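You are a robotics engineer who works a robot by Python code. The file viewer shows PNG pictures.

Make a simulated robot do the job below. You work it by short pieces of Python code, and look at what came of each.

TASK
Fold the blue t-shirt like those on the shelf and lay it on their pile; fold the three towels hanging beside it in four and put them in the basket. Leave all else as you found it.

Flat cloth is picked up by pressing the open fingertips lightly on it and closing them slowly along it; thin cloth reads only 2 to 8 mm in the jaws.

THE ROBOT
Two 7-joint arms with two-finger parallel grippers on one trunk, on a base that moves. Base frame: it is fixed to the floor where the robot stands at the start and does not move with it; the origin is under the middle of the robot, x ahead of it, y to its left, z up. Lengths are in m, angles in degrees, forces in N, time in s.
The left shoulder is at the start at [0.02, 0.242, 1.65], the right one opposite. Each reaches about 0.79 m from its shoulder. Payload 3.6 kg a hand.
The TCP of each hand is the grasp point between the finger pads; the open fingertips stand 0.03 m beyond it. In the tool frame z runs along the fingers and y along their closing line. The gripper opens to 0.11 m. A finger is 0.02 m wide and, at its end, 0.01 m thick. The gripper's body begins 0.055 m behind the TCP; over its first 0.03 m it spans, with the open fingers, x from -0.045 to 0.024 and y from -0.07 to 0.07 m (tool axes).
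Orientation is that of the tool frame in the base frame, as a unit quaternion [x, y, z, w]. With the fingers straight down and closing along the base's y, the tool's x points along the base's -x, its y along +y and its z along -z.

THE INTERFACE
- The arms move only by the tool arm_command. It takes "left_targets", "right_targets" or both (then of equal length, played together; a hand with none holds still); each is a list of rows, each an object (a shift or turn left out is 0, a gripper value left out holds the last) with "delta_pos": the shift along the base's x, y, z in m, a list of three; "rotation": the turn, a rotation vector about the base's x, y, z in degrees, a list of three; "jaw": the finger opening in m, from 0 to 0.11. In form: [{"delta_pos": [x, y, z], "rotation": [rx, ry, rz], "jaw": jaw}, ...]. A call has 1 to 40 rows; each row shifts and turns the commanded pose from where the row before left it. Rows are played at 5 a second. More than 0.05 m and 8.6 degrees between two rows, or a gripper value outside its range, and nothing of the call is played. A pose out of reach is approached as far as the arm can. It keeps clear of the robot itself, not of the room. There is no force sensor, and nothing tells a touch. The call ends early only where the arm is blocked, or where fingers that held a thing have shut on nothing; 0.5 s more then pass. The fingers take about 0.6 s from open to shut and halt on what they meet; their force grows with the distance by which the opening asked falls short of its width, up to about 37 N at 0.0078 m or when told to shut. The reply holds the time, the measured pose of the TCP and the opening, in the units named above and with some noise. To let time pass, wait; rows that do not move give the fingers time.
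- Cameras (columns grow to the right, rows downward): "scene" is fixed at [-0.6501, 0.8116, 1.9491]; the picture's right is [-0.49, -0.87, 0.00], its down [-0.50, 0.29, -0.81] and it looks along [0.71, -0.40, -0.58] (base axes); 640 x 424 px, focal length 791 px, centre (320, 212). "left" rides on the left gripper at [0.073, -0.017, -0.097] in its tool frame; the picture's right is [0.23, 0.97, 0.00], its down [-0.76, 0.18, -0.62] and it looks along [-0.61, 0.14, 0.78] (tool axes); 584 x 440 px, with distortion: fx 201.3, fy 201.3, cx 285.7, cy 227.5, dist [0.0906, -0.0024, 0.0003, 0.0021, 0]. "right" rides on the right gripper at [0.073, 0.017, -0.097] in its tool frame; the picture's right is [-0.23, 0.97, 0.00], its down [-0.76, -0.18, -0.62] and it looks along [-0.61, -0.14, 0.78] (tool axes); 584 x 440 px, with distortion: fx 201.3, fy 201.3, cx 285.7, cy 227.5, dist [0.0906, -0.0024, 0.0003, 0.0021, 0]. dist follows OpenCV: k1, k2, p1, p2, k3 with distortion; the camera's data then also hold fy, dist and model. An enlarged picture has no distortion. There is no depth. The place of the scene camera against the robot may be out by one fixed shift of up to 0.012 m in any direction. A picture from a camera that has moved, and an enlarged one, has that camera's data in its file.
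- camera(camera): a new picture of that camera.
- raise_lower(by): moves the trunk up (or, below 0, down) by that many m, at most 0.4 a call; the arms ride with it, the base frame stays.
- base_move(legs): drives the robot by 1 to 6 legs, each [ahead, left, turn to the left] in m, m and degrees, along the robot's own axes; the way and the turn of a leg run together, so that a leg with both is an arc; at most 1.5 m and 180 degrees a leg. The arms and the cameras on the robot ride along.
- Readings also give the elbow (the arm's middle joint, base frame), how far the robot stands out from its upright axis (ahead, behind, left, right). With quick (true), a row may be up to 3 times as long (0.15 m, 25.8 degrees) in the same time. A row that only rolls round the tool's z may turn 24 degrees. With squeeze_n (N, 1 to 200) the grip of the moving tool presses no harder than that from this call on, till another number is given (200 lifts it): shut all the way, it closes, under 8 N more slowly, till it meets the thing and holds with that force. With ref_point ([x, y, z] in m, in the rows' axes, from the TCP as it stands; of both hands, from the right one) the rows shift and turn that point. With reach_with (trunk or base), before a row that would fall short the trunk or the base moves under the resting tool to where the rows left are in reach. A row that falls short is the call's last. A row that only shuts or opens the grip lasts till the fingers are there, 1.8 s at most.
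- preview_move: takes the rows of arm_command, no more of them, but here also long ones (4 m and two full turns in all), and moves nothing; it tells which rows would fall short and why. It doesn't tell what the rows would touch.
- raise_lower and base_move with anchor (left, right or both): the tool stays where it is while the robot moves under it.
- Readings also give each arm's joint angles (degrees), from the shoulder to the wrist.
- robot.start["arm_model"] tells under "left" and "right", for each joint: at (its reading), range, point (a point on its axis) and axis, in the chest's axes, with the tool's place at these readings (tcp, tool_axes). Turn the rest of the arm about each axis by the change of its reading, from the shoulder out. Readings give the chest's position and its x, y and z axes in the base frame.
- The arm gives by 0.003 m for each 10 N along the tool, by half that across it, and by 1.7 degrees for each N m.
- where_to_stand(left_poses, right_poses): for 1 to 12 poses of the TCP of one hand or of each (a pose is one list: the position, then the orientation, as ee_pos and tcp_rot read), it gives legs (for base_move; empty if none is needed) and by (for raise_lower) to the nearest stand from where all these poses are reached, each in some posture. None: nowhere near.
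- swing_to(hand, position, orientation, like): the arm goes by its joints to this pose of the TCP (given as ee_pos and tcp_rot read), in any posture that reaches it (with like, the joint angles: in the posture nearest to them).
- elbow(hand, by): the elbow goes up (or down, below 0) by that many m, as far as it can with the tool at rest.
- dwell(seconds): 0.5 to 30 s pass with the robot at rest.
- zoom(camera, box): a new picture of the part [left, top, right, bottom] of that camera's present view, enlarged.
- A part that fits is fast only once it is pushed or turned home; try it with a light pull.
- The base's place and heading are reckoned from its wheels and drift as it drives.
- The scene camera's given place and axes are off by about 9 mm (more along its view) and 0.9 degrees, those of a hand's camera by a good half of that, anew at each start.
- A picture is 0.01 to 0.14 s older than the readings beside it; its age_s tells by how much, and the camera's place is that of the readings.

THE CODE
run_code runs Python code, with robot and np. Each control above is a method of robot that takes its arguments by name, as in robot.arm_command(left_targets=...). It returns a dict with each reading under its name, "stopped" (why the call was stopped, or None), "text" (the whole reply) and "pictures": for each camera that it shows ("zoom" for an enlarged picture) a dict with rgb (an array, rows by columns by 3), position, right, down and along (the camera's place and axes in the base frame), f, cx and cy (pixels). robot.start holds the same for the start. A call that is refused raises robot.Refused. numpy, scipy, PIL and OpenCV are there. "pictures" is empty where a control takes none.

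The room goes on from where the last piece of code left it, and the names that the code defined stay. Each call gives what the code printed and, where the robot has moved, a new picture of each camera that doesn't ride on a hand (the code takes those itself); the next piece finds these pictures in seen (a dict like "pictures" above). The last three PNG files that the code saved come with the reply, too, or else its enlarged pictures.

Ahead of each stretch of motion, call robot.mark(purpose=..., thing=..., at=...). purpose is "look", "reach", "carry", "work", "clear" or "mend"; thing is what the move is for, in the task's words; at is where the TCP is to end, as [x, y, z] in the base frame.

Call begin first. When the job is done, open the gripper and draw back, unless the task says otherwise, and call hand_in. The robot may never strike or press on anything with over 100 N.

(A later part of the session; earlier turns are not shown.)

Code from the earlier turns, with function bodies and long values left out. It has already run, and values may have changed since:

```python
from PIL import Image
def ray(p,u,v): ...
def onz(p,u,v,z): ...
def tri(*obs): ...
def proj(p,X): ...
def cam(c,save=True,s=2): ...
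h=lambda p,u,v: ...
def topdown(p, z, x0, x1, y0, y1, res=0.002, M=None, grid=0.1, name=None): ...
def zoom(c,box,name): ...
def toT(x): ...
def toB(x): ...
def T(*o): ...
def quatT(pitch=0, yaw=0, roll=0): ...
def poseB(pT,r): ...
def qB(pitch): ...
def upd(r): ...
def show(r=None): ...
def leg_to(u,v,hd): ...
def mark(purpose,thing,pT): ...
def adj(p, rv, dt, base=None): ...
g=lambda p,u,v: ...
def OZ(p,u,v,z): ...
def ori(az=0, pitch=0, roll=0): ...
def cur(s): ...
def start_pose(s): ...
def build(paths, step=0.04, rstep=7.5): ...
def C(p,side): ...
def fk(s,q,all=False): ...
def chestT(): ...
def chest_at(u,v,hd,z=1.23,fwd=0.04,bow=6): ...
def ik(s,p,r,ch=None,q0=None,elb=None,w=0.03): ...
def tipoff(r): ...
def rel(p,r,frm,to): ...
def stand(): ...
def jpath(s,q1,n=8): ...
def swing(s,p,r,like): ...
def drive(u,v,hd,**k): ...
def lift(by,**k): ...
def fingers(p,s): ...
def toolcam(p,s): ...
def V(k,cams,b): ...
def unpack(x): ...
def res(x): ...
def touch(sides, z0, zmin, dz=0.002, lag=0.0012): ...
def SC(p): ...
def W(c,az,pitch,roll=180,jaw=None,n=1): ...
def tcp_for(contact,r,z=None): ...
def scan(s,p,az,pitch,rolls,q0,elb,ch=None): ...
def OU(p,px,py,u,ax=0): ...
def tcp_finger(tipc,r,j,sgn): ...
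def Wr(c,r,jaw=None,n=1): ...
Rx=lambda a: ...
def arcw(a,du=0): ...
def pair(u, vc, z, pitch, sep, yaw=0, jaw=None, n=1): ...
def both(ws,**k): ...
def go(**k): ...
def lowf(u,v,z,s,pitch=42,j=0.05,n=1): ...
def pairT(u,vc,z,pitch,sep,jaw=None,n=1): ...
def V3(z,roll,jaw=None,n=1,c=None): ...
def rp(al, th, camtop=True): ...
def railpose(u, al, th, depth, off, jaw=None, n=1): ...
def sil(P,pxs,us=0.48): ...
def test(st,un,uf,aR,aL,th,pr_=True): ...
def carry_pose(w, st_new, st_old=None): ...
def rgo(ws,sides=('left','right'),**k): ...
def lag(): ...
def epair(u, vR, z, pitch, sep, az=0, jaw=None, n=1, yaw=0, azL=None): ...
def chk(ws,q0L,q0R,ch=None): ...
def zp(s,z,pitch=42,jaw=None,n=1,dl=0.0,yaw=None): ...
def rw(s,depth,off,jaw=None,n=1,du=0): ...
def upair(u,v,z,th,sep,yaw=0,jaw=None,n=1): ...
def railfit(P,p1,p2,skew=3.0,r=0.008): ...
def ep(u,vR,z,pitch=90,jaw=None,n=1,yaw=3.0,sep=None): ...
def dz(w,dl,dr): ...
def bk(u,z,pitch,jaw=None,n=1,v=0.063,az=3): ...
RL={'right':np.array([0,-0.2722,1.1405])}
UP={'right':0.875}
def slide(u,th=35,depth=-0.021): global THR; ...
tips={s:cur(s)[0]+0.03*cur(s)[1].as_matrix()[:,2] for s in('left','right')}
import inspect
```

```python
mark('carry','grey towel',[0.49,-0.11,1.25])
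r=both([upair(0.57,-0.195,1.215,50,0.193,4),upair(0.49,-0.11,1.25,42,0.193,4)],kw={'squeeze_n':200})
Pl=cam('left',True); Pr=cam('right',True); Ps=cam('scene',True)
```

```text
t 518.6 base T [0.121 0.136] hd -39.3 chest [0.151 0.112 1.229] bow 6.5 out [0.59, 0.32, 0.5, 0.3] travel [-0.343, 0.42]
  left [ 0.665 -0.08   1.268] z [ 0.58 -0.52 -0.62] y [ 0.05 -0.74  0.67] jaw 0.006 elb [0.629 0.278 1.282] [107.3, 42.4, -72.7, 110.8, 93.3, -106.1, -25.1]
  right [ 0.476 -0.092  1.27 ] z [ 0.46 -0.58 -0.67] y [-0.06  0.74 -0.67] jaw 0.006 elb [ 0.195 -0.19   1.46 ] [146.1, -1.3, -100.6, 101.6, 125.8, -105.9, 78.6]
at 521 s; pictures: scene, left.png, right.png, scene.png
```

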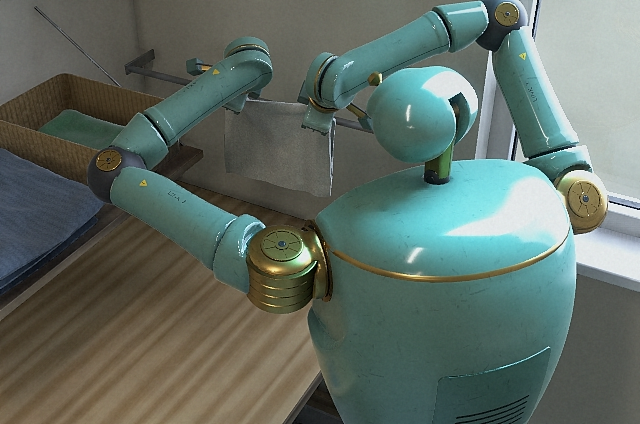

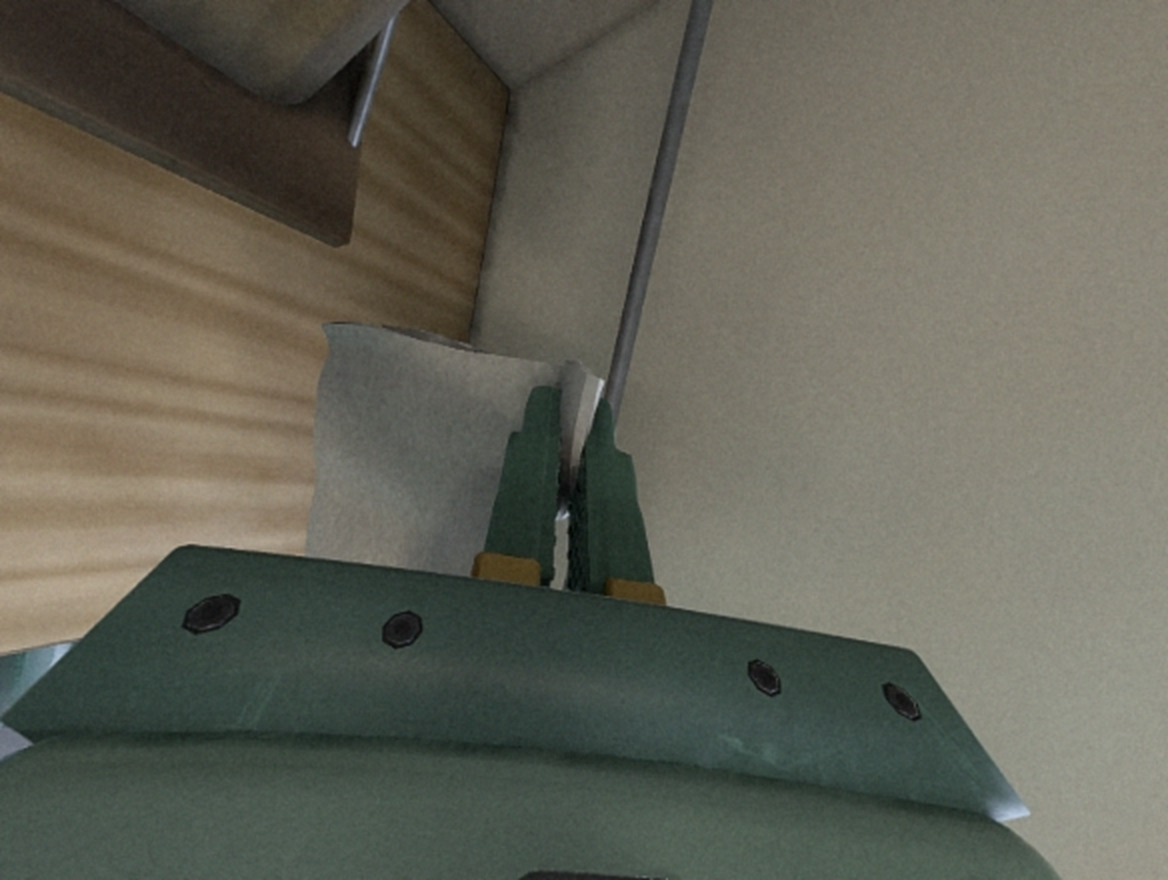

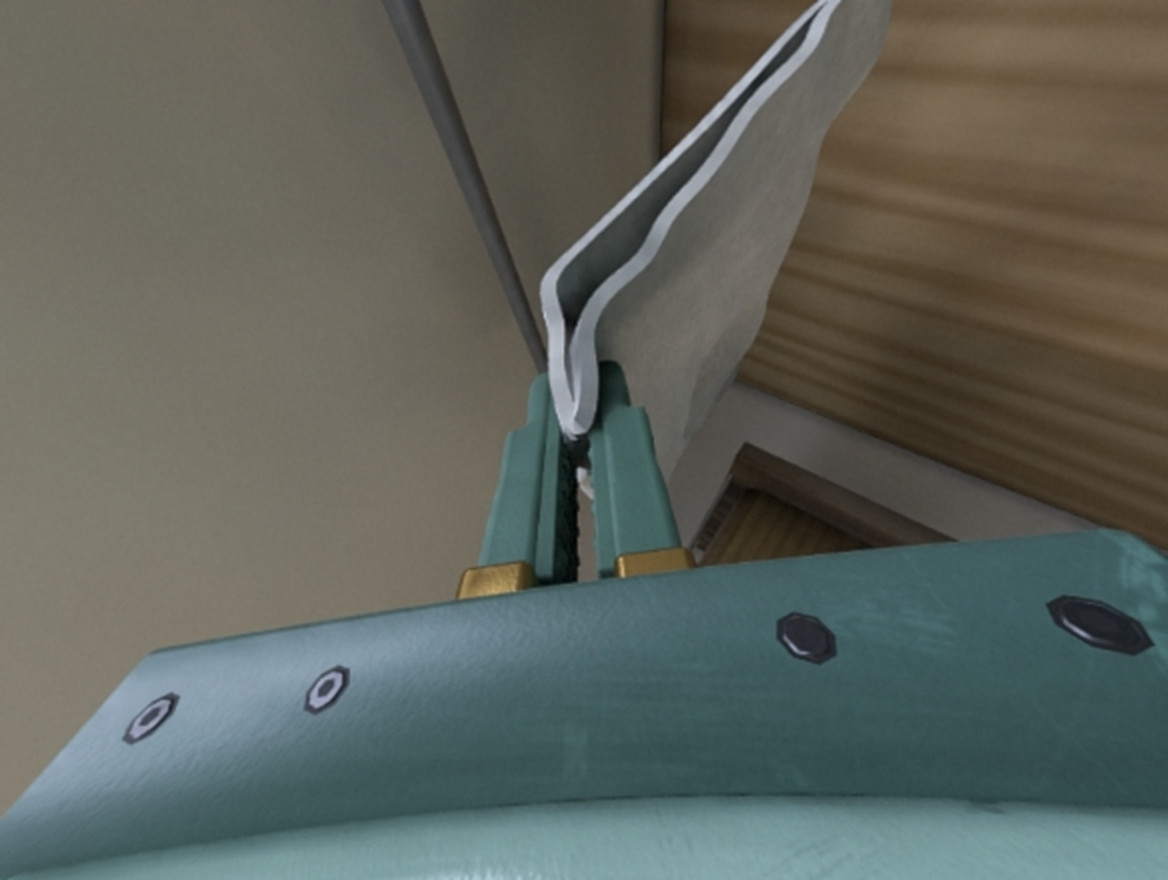

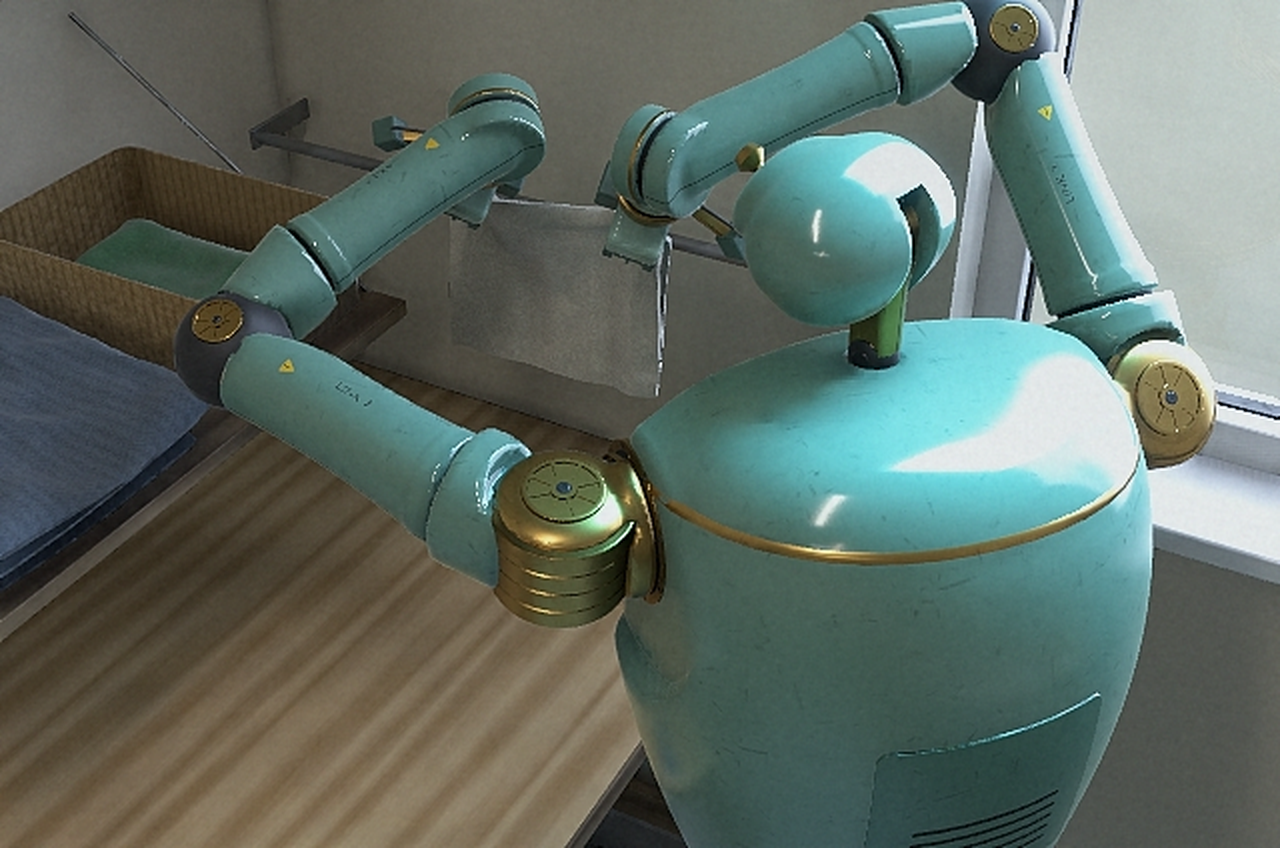

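```python
mark('carry','grey towel',[0.385,-0.085,1.015])
drive(-0.105,0.106,-8)
r=both([upair(0.385,-0.085,1.015,33,0.193,2)])
Pl=cam('left',True); Pr=cam('right',True); Ps=cam('scene',True)
```

```text
t 523.3 base T [-0.102  0.105] hd -8.4 chest [-0.061  0.102  1.228] bow 6.5 out [0.59, 0.31, 0.5, 0.3] travel [-0.342, 0.421]
  left [0.478 0.203 1.268] z [ 0.77 -0.14 -0.62] y [ 0.43 -0.61  0.67] jaw 0.006 elb [0.26  0.49  1.282] [107.4, 42.1, -72.9, 110.6, 93.2, -106.4, -24.7]
  right [0.322 0.095 1.27 ] z [ 0.7  -0.25 -0.67] y [-0.43  0.6  -0.67] jaw 0.0052 elb [ 0.132 -0.134  1.46 ] [146.2, -1.4, -100.7, 101.6, 125.8, -105.9, 78.8]
t 526.6 base T [-0.102  0.105] hd -8.4 chest [-0.061  0.101  1.228] bow 6.5 out [0.71, 0.31, 0.3, 0.32] travel [-0.342, 0.421]
  left [ 0.561 -0.065  1.036] z [ 0.56 -0.44 -0.7 ] y [ 0.03 -0.84  0.55] jaw 0.0057 elb [0.289 0.257 1.169] [85.0, -1.7, -78.9, 52.5, 68.9, -59.5, -83.6]
  right [ 0.371 -0.071  1.038] z [ 0.44 -0.48 -0.76] y [-0.04  0.84 -0.55] jaw 0.0052 elb [ 0.203 -0.195  1.358] [124.9, 6.6, -129.4, 108.2, 105.6, -92.7, 108.9]
at 529 s; pictures: scene, left.png, right.png, scene.png
```

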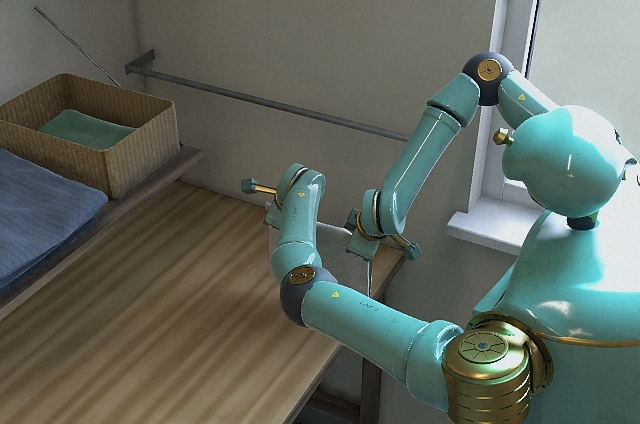

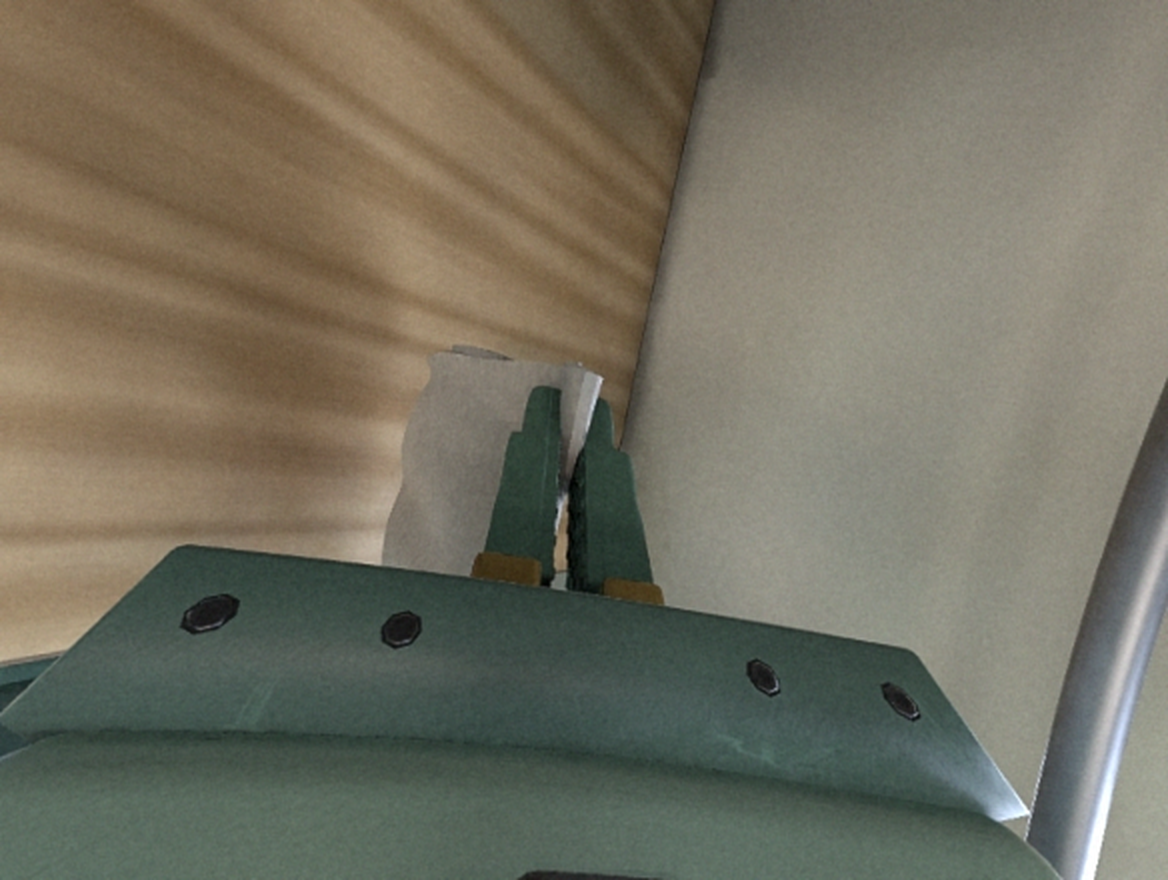

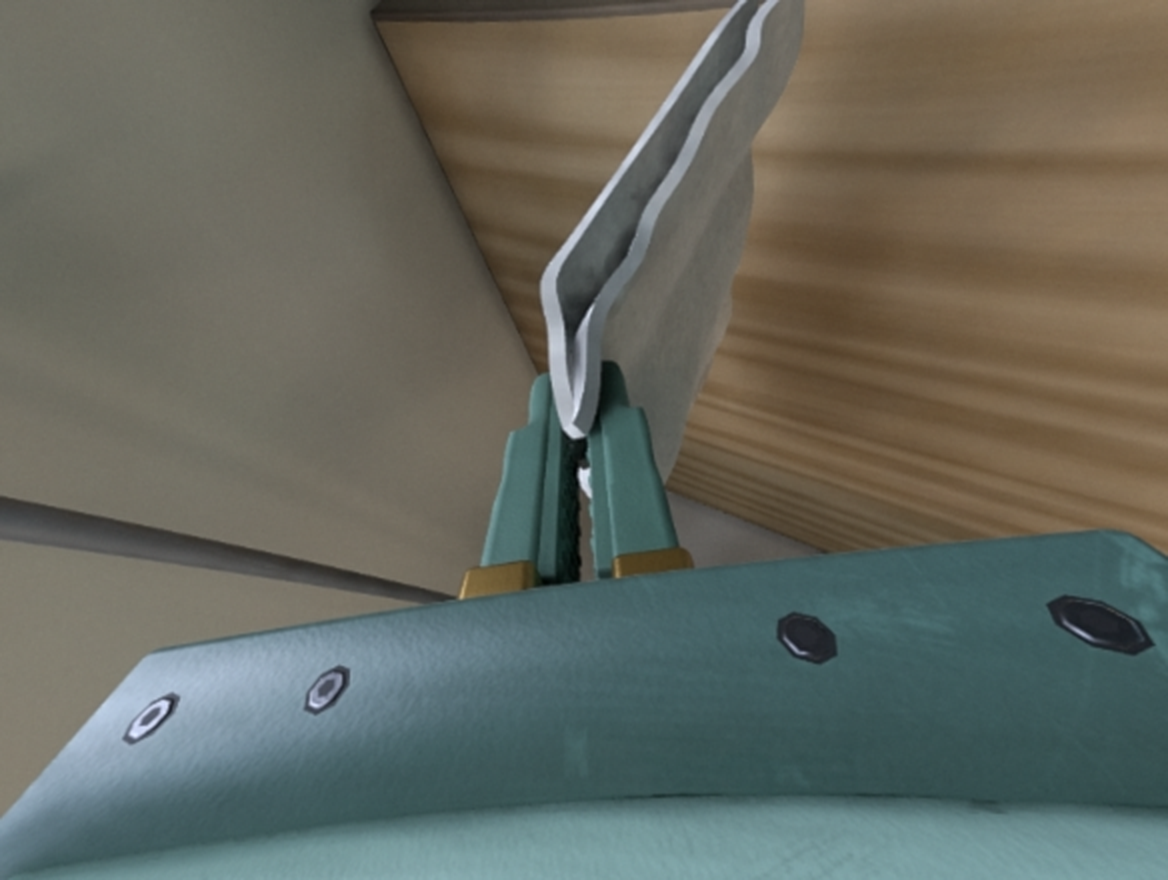

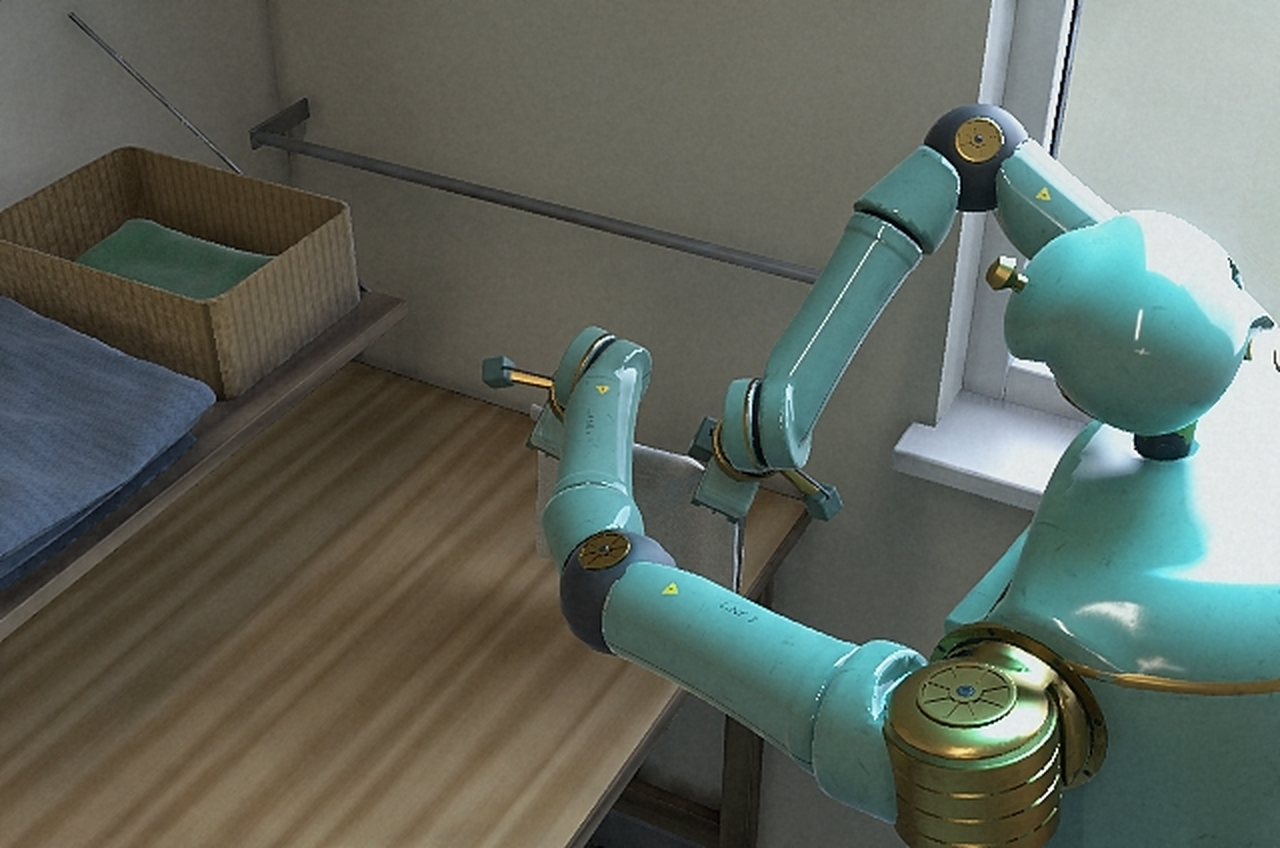

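```python
print(type(Pr), Pr.keys() if isinstance(Pr,dict) else None); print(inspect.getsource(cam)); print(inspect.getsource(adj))
pr=C(Pr,'r'); pl=C(Pl,'l'); ps=SC(Ps)
for x,y in ((378,20),(550,16),(725,9)): print('edge',OZ(*h(pr,x,y),0.782))
print('corner towel (scene+right)',T(h(pr,546,280),h(ps,738,523)))
for x,y in ((546,280),(620,180),(700,62),(738,4),(770,3),(700,135),(650,215)): print(x,y,OU(*h(pr,x,y),-0.1,1))
for x,y in ((720,0),(670,220),(622,450)): print('wall',OZ(*h(pl,x,y),0.782))
for x,y in ((378,20),(450,180),(535,370),(668,492)): print('wall r',OZ(*h(pr,x,y),0.782))
```

```text
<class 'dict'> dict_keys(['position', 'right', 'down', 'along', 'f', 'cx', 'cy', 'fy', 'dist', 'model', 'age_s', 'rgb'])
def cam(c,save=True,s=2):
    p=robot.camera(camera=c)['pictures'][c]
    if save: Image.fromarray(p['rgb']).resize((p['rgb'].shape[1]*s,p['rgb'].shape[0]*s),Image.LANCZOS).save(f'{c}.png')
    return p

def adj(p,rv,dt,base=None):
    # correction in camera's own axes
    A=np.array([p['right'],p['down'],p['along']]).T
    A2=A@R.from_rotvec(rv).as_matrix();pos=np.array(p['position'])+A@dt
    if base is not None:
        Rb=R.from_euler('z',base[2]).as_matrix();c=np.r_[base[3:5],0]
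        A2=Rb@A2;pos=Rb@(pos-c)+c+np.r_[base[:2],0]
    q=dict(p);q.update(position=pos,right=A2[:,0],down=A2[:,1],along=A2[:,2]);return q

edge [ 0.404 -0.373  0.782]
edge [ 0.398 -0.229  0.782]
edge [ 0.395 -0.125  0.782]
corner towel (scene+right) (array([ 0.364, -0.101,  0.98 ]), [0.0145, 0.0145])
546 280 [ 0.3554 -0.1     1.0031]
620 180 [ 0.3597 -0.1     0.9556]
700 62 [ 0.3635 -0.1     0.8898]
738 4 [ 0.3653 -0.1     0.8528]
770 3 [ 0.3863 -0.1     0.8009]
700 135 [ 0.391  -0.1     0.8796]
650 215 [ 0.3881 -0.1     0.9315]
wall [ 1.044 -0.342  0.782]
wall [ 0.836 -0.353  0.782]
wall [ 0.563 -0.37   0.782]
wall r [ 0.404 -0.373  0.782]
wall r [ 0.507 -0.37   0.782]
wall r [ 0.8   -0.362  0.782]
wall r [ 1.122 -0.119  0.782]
at 529 s; pictures: none, as the robot has not moved
```

```python
mark('carry','grey towel',[0.385,0.118,0.80])
S=0.193
ws=[upair(0.385,v,z,th,S,1) for v,z,th in ((-0.08,0.995,33),(-0.055,0.95,32),(0.01,0.885,31),(0.075,0.828,30),(0.108,0.803,30),(0.118,0.80,30))]
r=both(ws,step=0.025)
Pl=cam('left',True); Pr=cam('right',True); Ps=cam('scene',True)
```

```text
t 532.8 base T [-0.102  0.105] hd -8.4 chest [-0.061  0.102  1.228] bow 6.5 out [0.68, 0.31, 0.4, 0.31] travel [-0.342, 0.421]
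  left [0.56  0.134 0.823] z [ 0.56 -0.41 -0.72] y [ 0.02 -0.86  0.5 ] jaw 0.0057 elb [0.26  0.394 1.073] [65.2, 22.8, -85.8, 60.6, 56.9, -32.0, -98.7]
  right [0.371 0.131 0.824] z [ 0.43 -0.45 -0.78] y [-0.01  0.86 -0.5 ] jaw 0.0052 elb [ 0.181 -0.026  1.089] [68.6, -23.6, -110.1, 49.1, 76.1, -107.6, 105.8]
at 533 s; pictures: scene, left.png, right.png, scene.png
```

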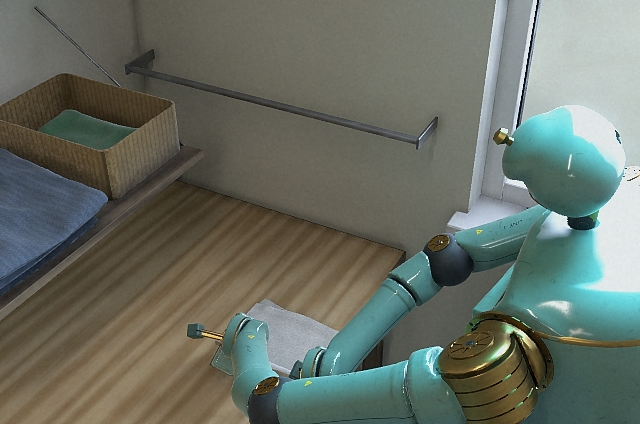

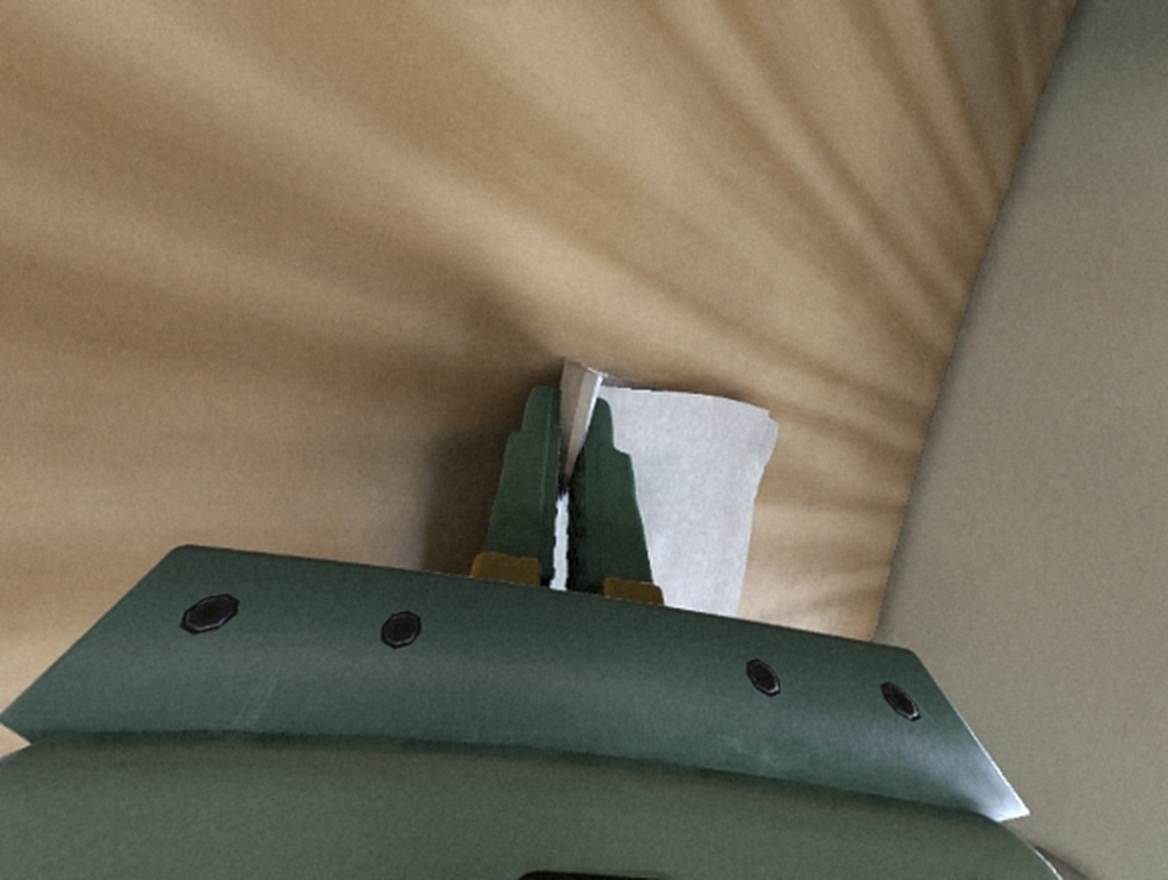

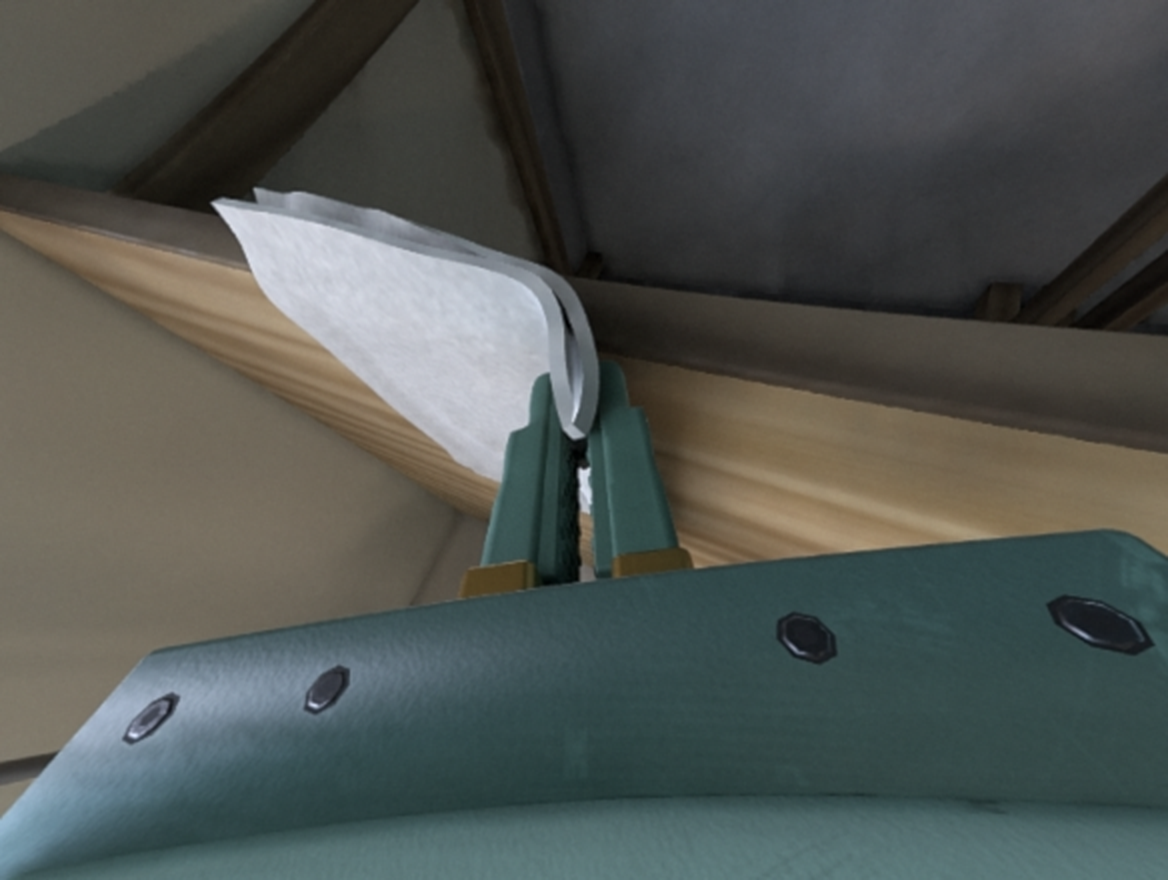

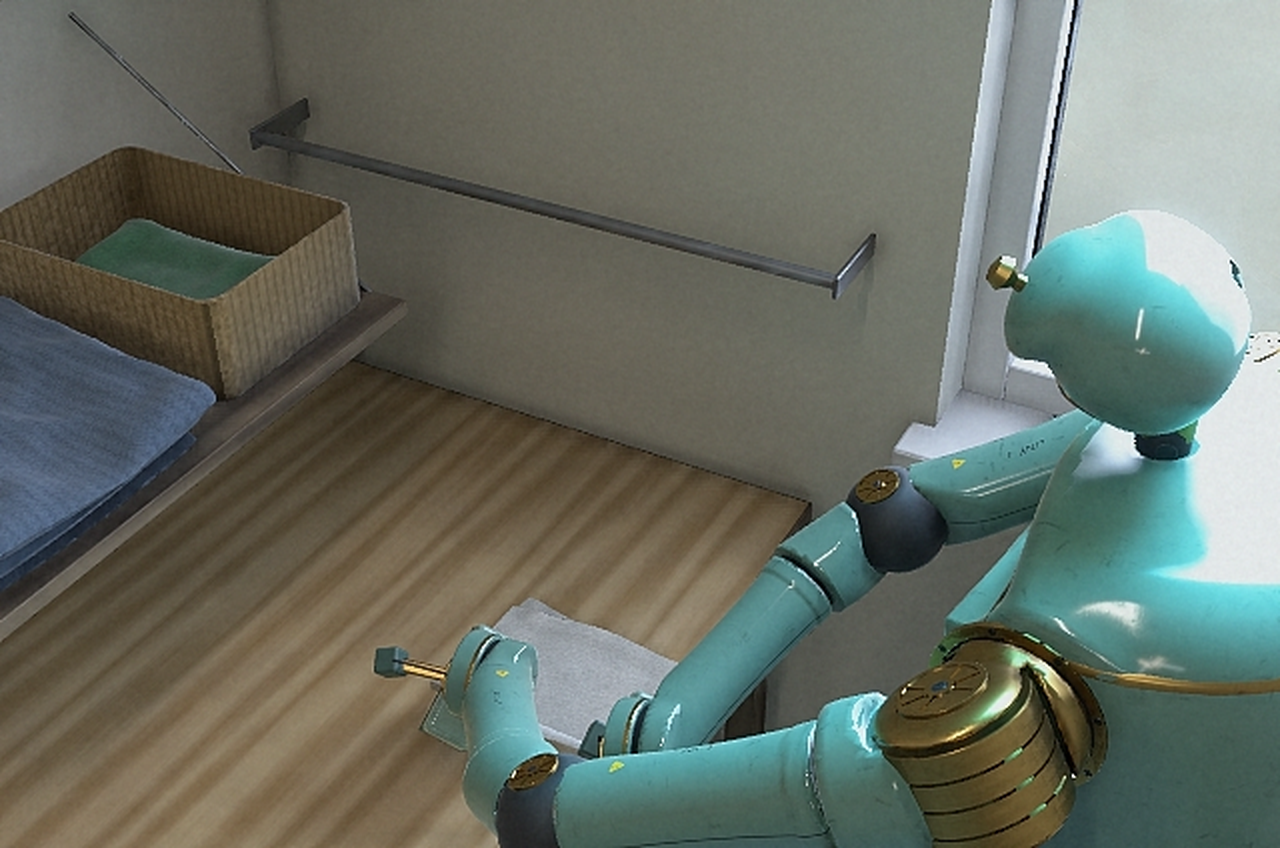

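```python
Pr0=Pr;Pl0=Pl
mark('clear','grey towel',[0.38,0.121,0.838])
r=both([upair(0.385,0.118,0.806,29,S,1,0.03,3),upair(0.38,0.121,0.838,24,S,1)],step=0.025)
Pr1=cam('right',False);Pl1=cam('left',False)
mark('reach','grey towel',[0.333,-0.062,0.778])
e=epair(0.333,-0.062,0.778,90,0.155,24,0.05,azL=20,yaw=3)
LW=[Wr([0.49,0.125,0.88],ori(-8,54,-125)),Wr([0.38,0.115,0.85],ori(12,78,-101)),e[0]]
RW=[Wr([0.36,0.03,0.86],ori(-15,52,108)),Wr([0.335,-0.04,0.82],ori(14,77,96)),e[1]]
r=go(left=LW,right=RW)
Pl=cam('left',True); Pr=cam('right',True); Ps=cam('scene',True)
```

```text
t 534.6 base T [-0.102  0.105] hd -8.4 chest [-0.061  0.102  1.228] bow 6.5 out [0.67, 0.31, 0.42, 0.31] travel [-0.342, 0.421]
  left [0.556 0.135 0.862] z [ 0.55 -0.33 -0.77] y [ 0.02 -0.91  0.41] jaw 0.0296 elb [0.268 0.406 1.094] [69.4, 25.1, -85.8, 69.4, 57.4, -46.0, -91.5]
  right [0.367 0.132 0.863] z [ 0.43 -0.36 -0.83] y [-0.02  0.91 -0.4 ] jaw 0.0302 elb [ 0.203 -0.064  1.108] [73.9, -16.5, -104.8, 65.2, 80.3, -112.0, 112.5]
t 540.9 base T [-0.102  0.105] hd -8.4 chest [-0.062  0.102  1.229] bow 6.5 out [0.46, 0.31, 0.3, 0.44] travel [-0.342, 0.421]
  left [0.297 0.082 0.78 ] z [0.92 0.39 0.  ] y [-0. -0.  1.] jaw 0.0497 elb [0.103 0.239 0.951] [31.3, -9.8, -97.4, 48.2, 6.6, -139.9, 87.1]
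  right [ 0.305 -0.076  0.778] z [0.89 0.46 0.  ] y [-0.  0. -1.] jaw 0.0502 elb [ 0.119 -0.293  1.036] [59.2, 26.9, -137.6, 80.2, -46.1, -91.3, 88.6]
at 541 s; pictures: scene, left.png, right.png, scene.png
```

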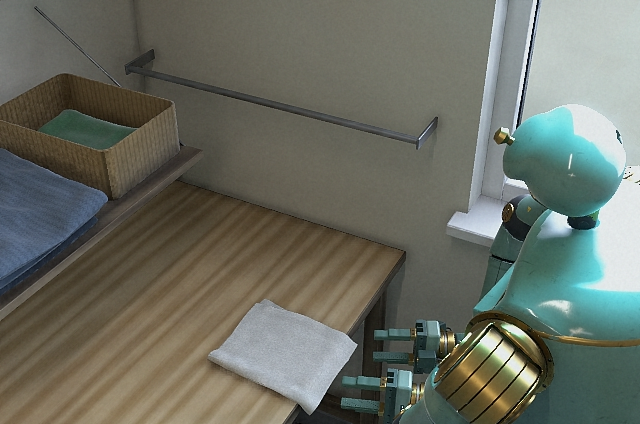

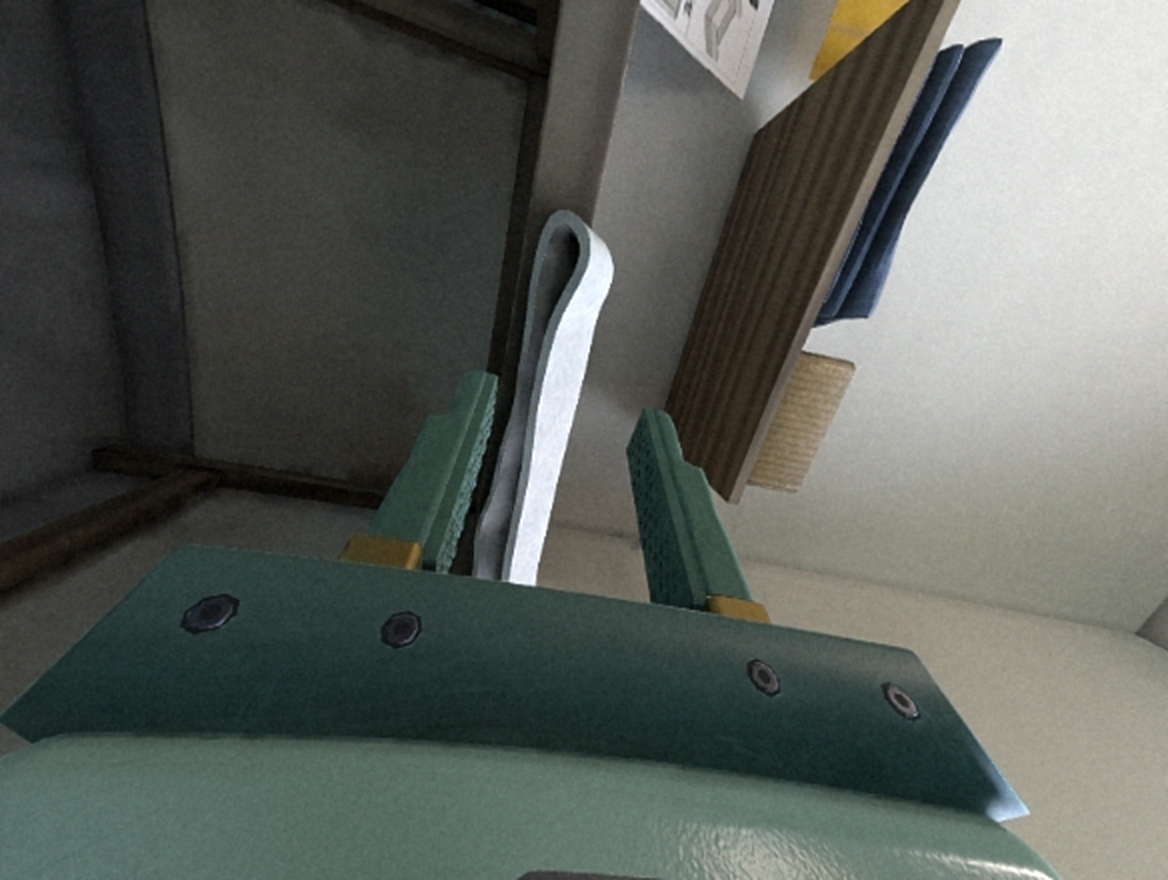

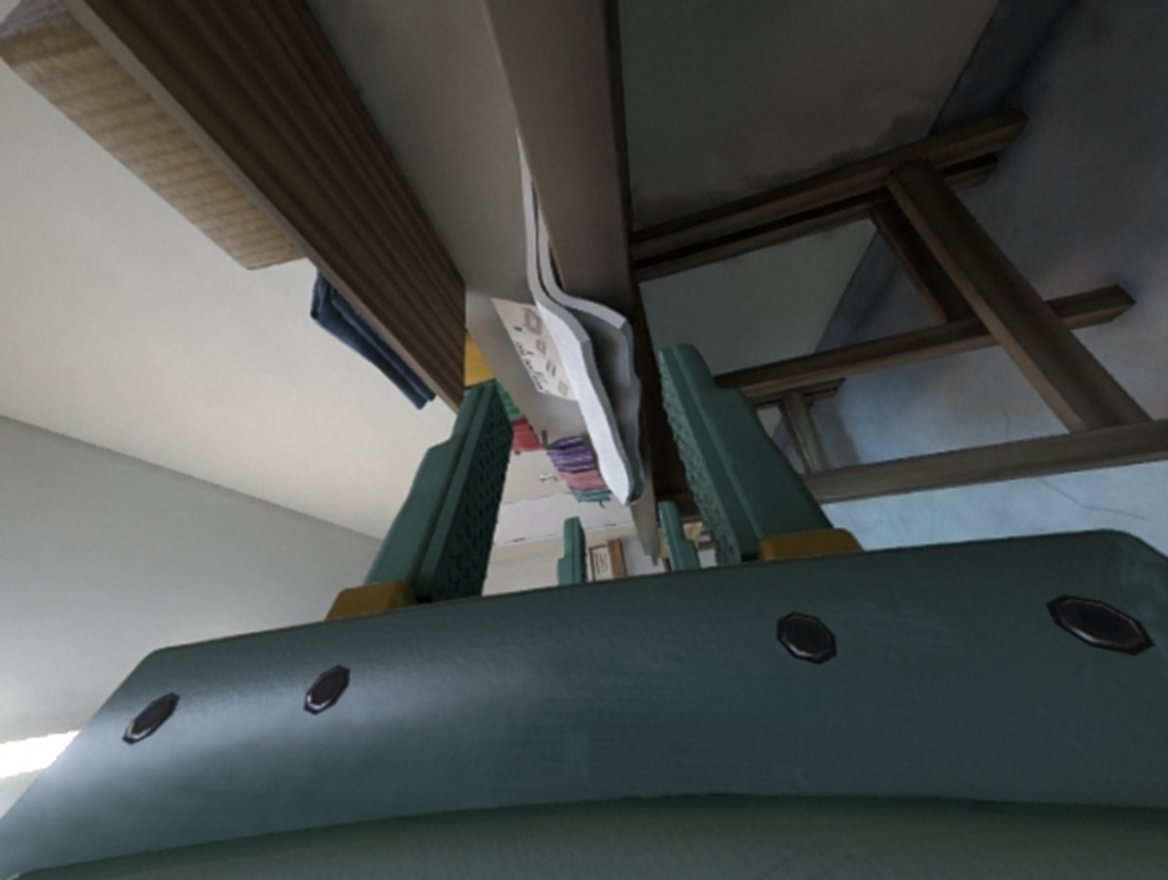

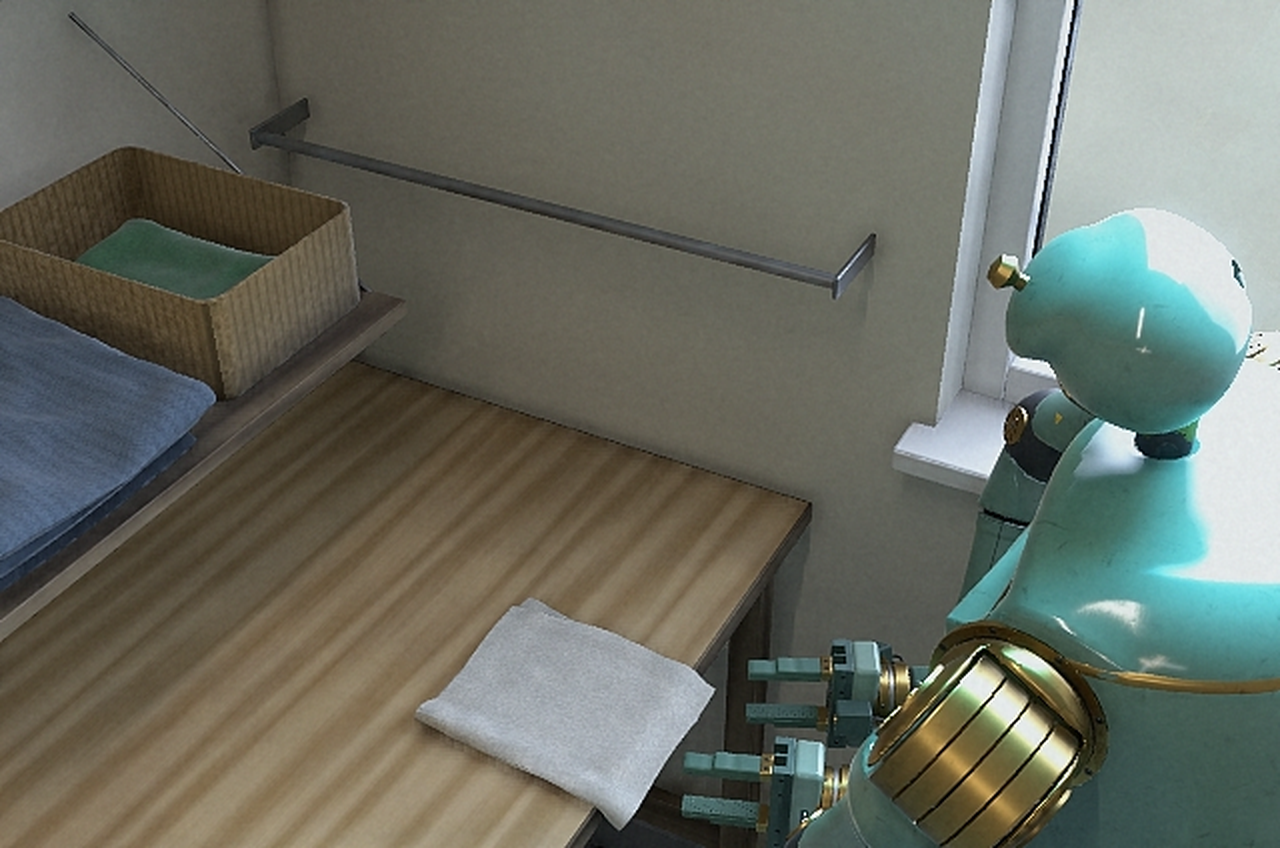

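```python
pr=C(Pr,'r');pl=C(Pl,'l');pr0=C(Pr0,'r')
print('top hem corner',T(h(pr,582,340),h(pr0,213,202)))
print('bot hem corner',T(h(pr,622,320),h(pr0,256,190)))
print('fold end',T(h(pl,563,215),h(pr,627,502)))
for x,y in ((215,235),(245,268),(602,352),(850,402),(1160,450)): print('edge',OZ(*h(pr0,x,y),0.782))
for x,y in ((563,215),(540,350),(520,480),(505,570),(480,530),(515,400)): print('L',OU(*h(pl,x,y),0.358))
Image.fromarray(Pr1['rgb']).resize((1168,880),Image.LANCZOS).save('r1.png')
zoom('right',[220,100,380,280],'zr.png')
```

```text
top hem corner (array([ 0.361, -0.054,  0.778]), [0.0004, 0.0004])
bot hem corner (array([ 0.367, -0.053,  0.762]), [0.0001, 0.0001])
fold end (array([0.364, 0.163, 0.771]), [0.0052, 0.0052])
edge [ 0.376 -0.072  0.782]
edge [ 0.394 -0.078  0.782]
edge [0.388 0.114 0.782]
edge [0.386 0.188 0.782]
edge [0.381 0.239 0.782]
L [0.358  0.1614 0.766 ]
L [0.358  0.112  0.7668]
L [0.358  0.0539 0.769 ]
L [0.358  0.0075 0.7705]
L [0.358  0.0262 0.7554]
L [0.358  0.0893 0.7603]
at 541 s; pictures: r1.png, zr.png
```

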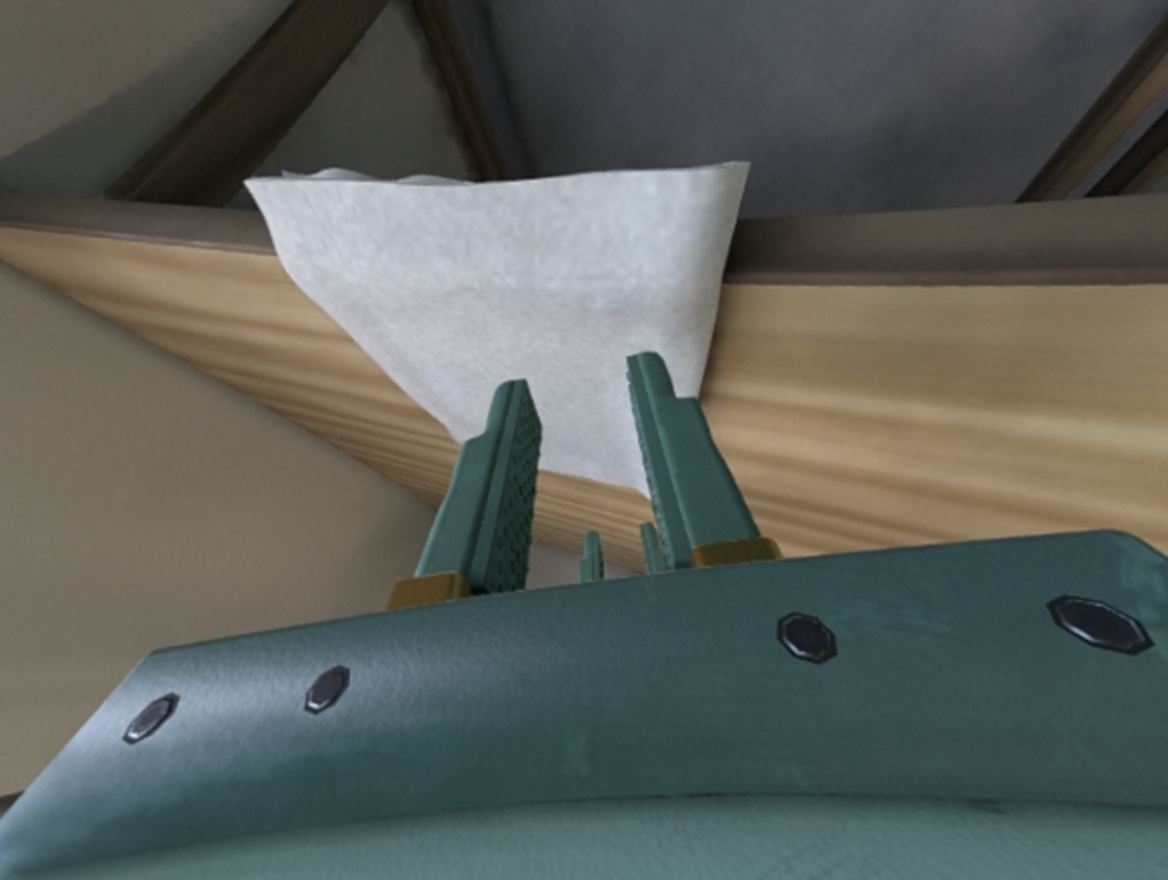

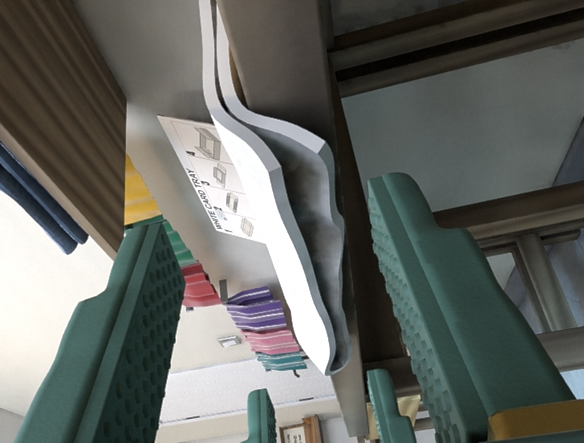

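```python
SEP=0.151
mark('reach','grey towel',[0.379,-0.021,0.787])
r=both([ep(0.35,-0.036,0.772,jaw=0.064),ep(0.3835,-0.02,0.772),ep(0.3805,-0.021,0.786,jaw=0.02,n=3),ep(0.379,-0.021,0.787,jaw=0,n=3)],step=0.02)
Pl=cam('left',True); Pr=cam('right',True); Ps=cam('scene',True)
```

```text
t 553.2 base T [-0.102  0.105] hd -8.4 chest [-0.062  0.102  1.229] bow 6.5 out [0.5, 0.31, 0.3, 0.42] travel [-0.342, 0.421]
  left [0.344 0.119 0.788] z [0.92 0.4  0.  ] y [ 0. -0.  1.] jaw 0.0068 elb [0.137 0.278 0.956] [36.4, -1.9, -97.2, 56.1, 7.0, -136.1, 83.2]
  right [ 0.351 -0.035  0.787] z [0.89 0.46 0.  ] y [-0.  0. -1.] jaw 0.007 elb [ 0.121 -0.275  1.025] [56.6, 23.9, -125.6, 75.4, -52.6, -78.0, 81.5]
at 553 s; pictures: scene, left.png, right.png, scene.png
```

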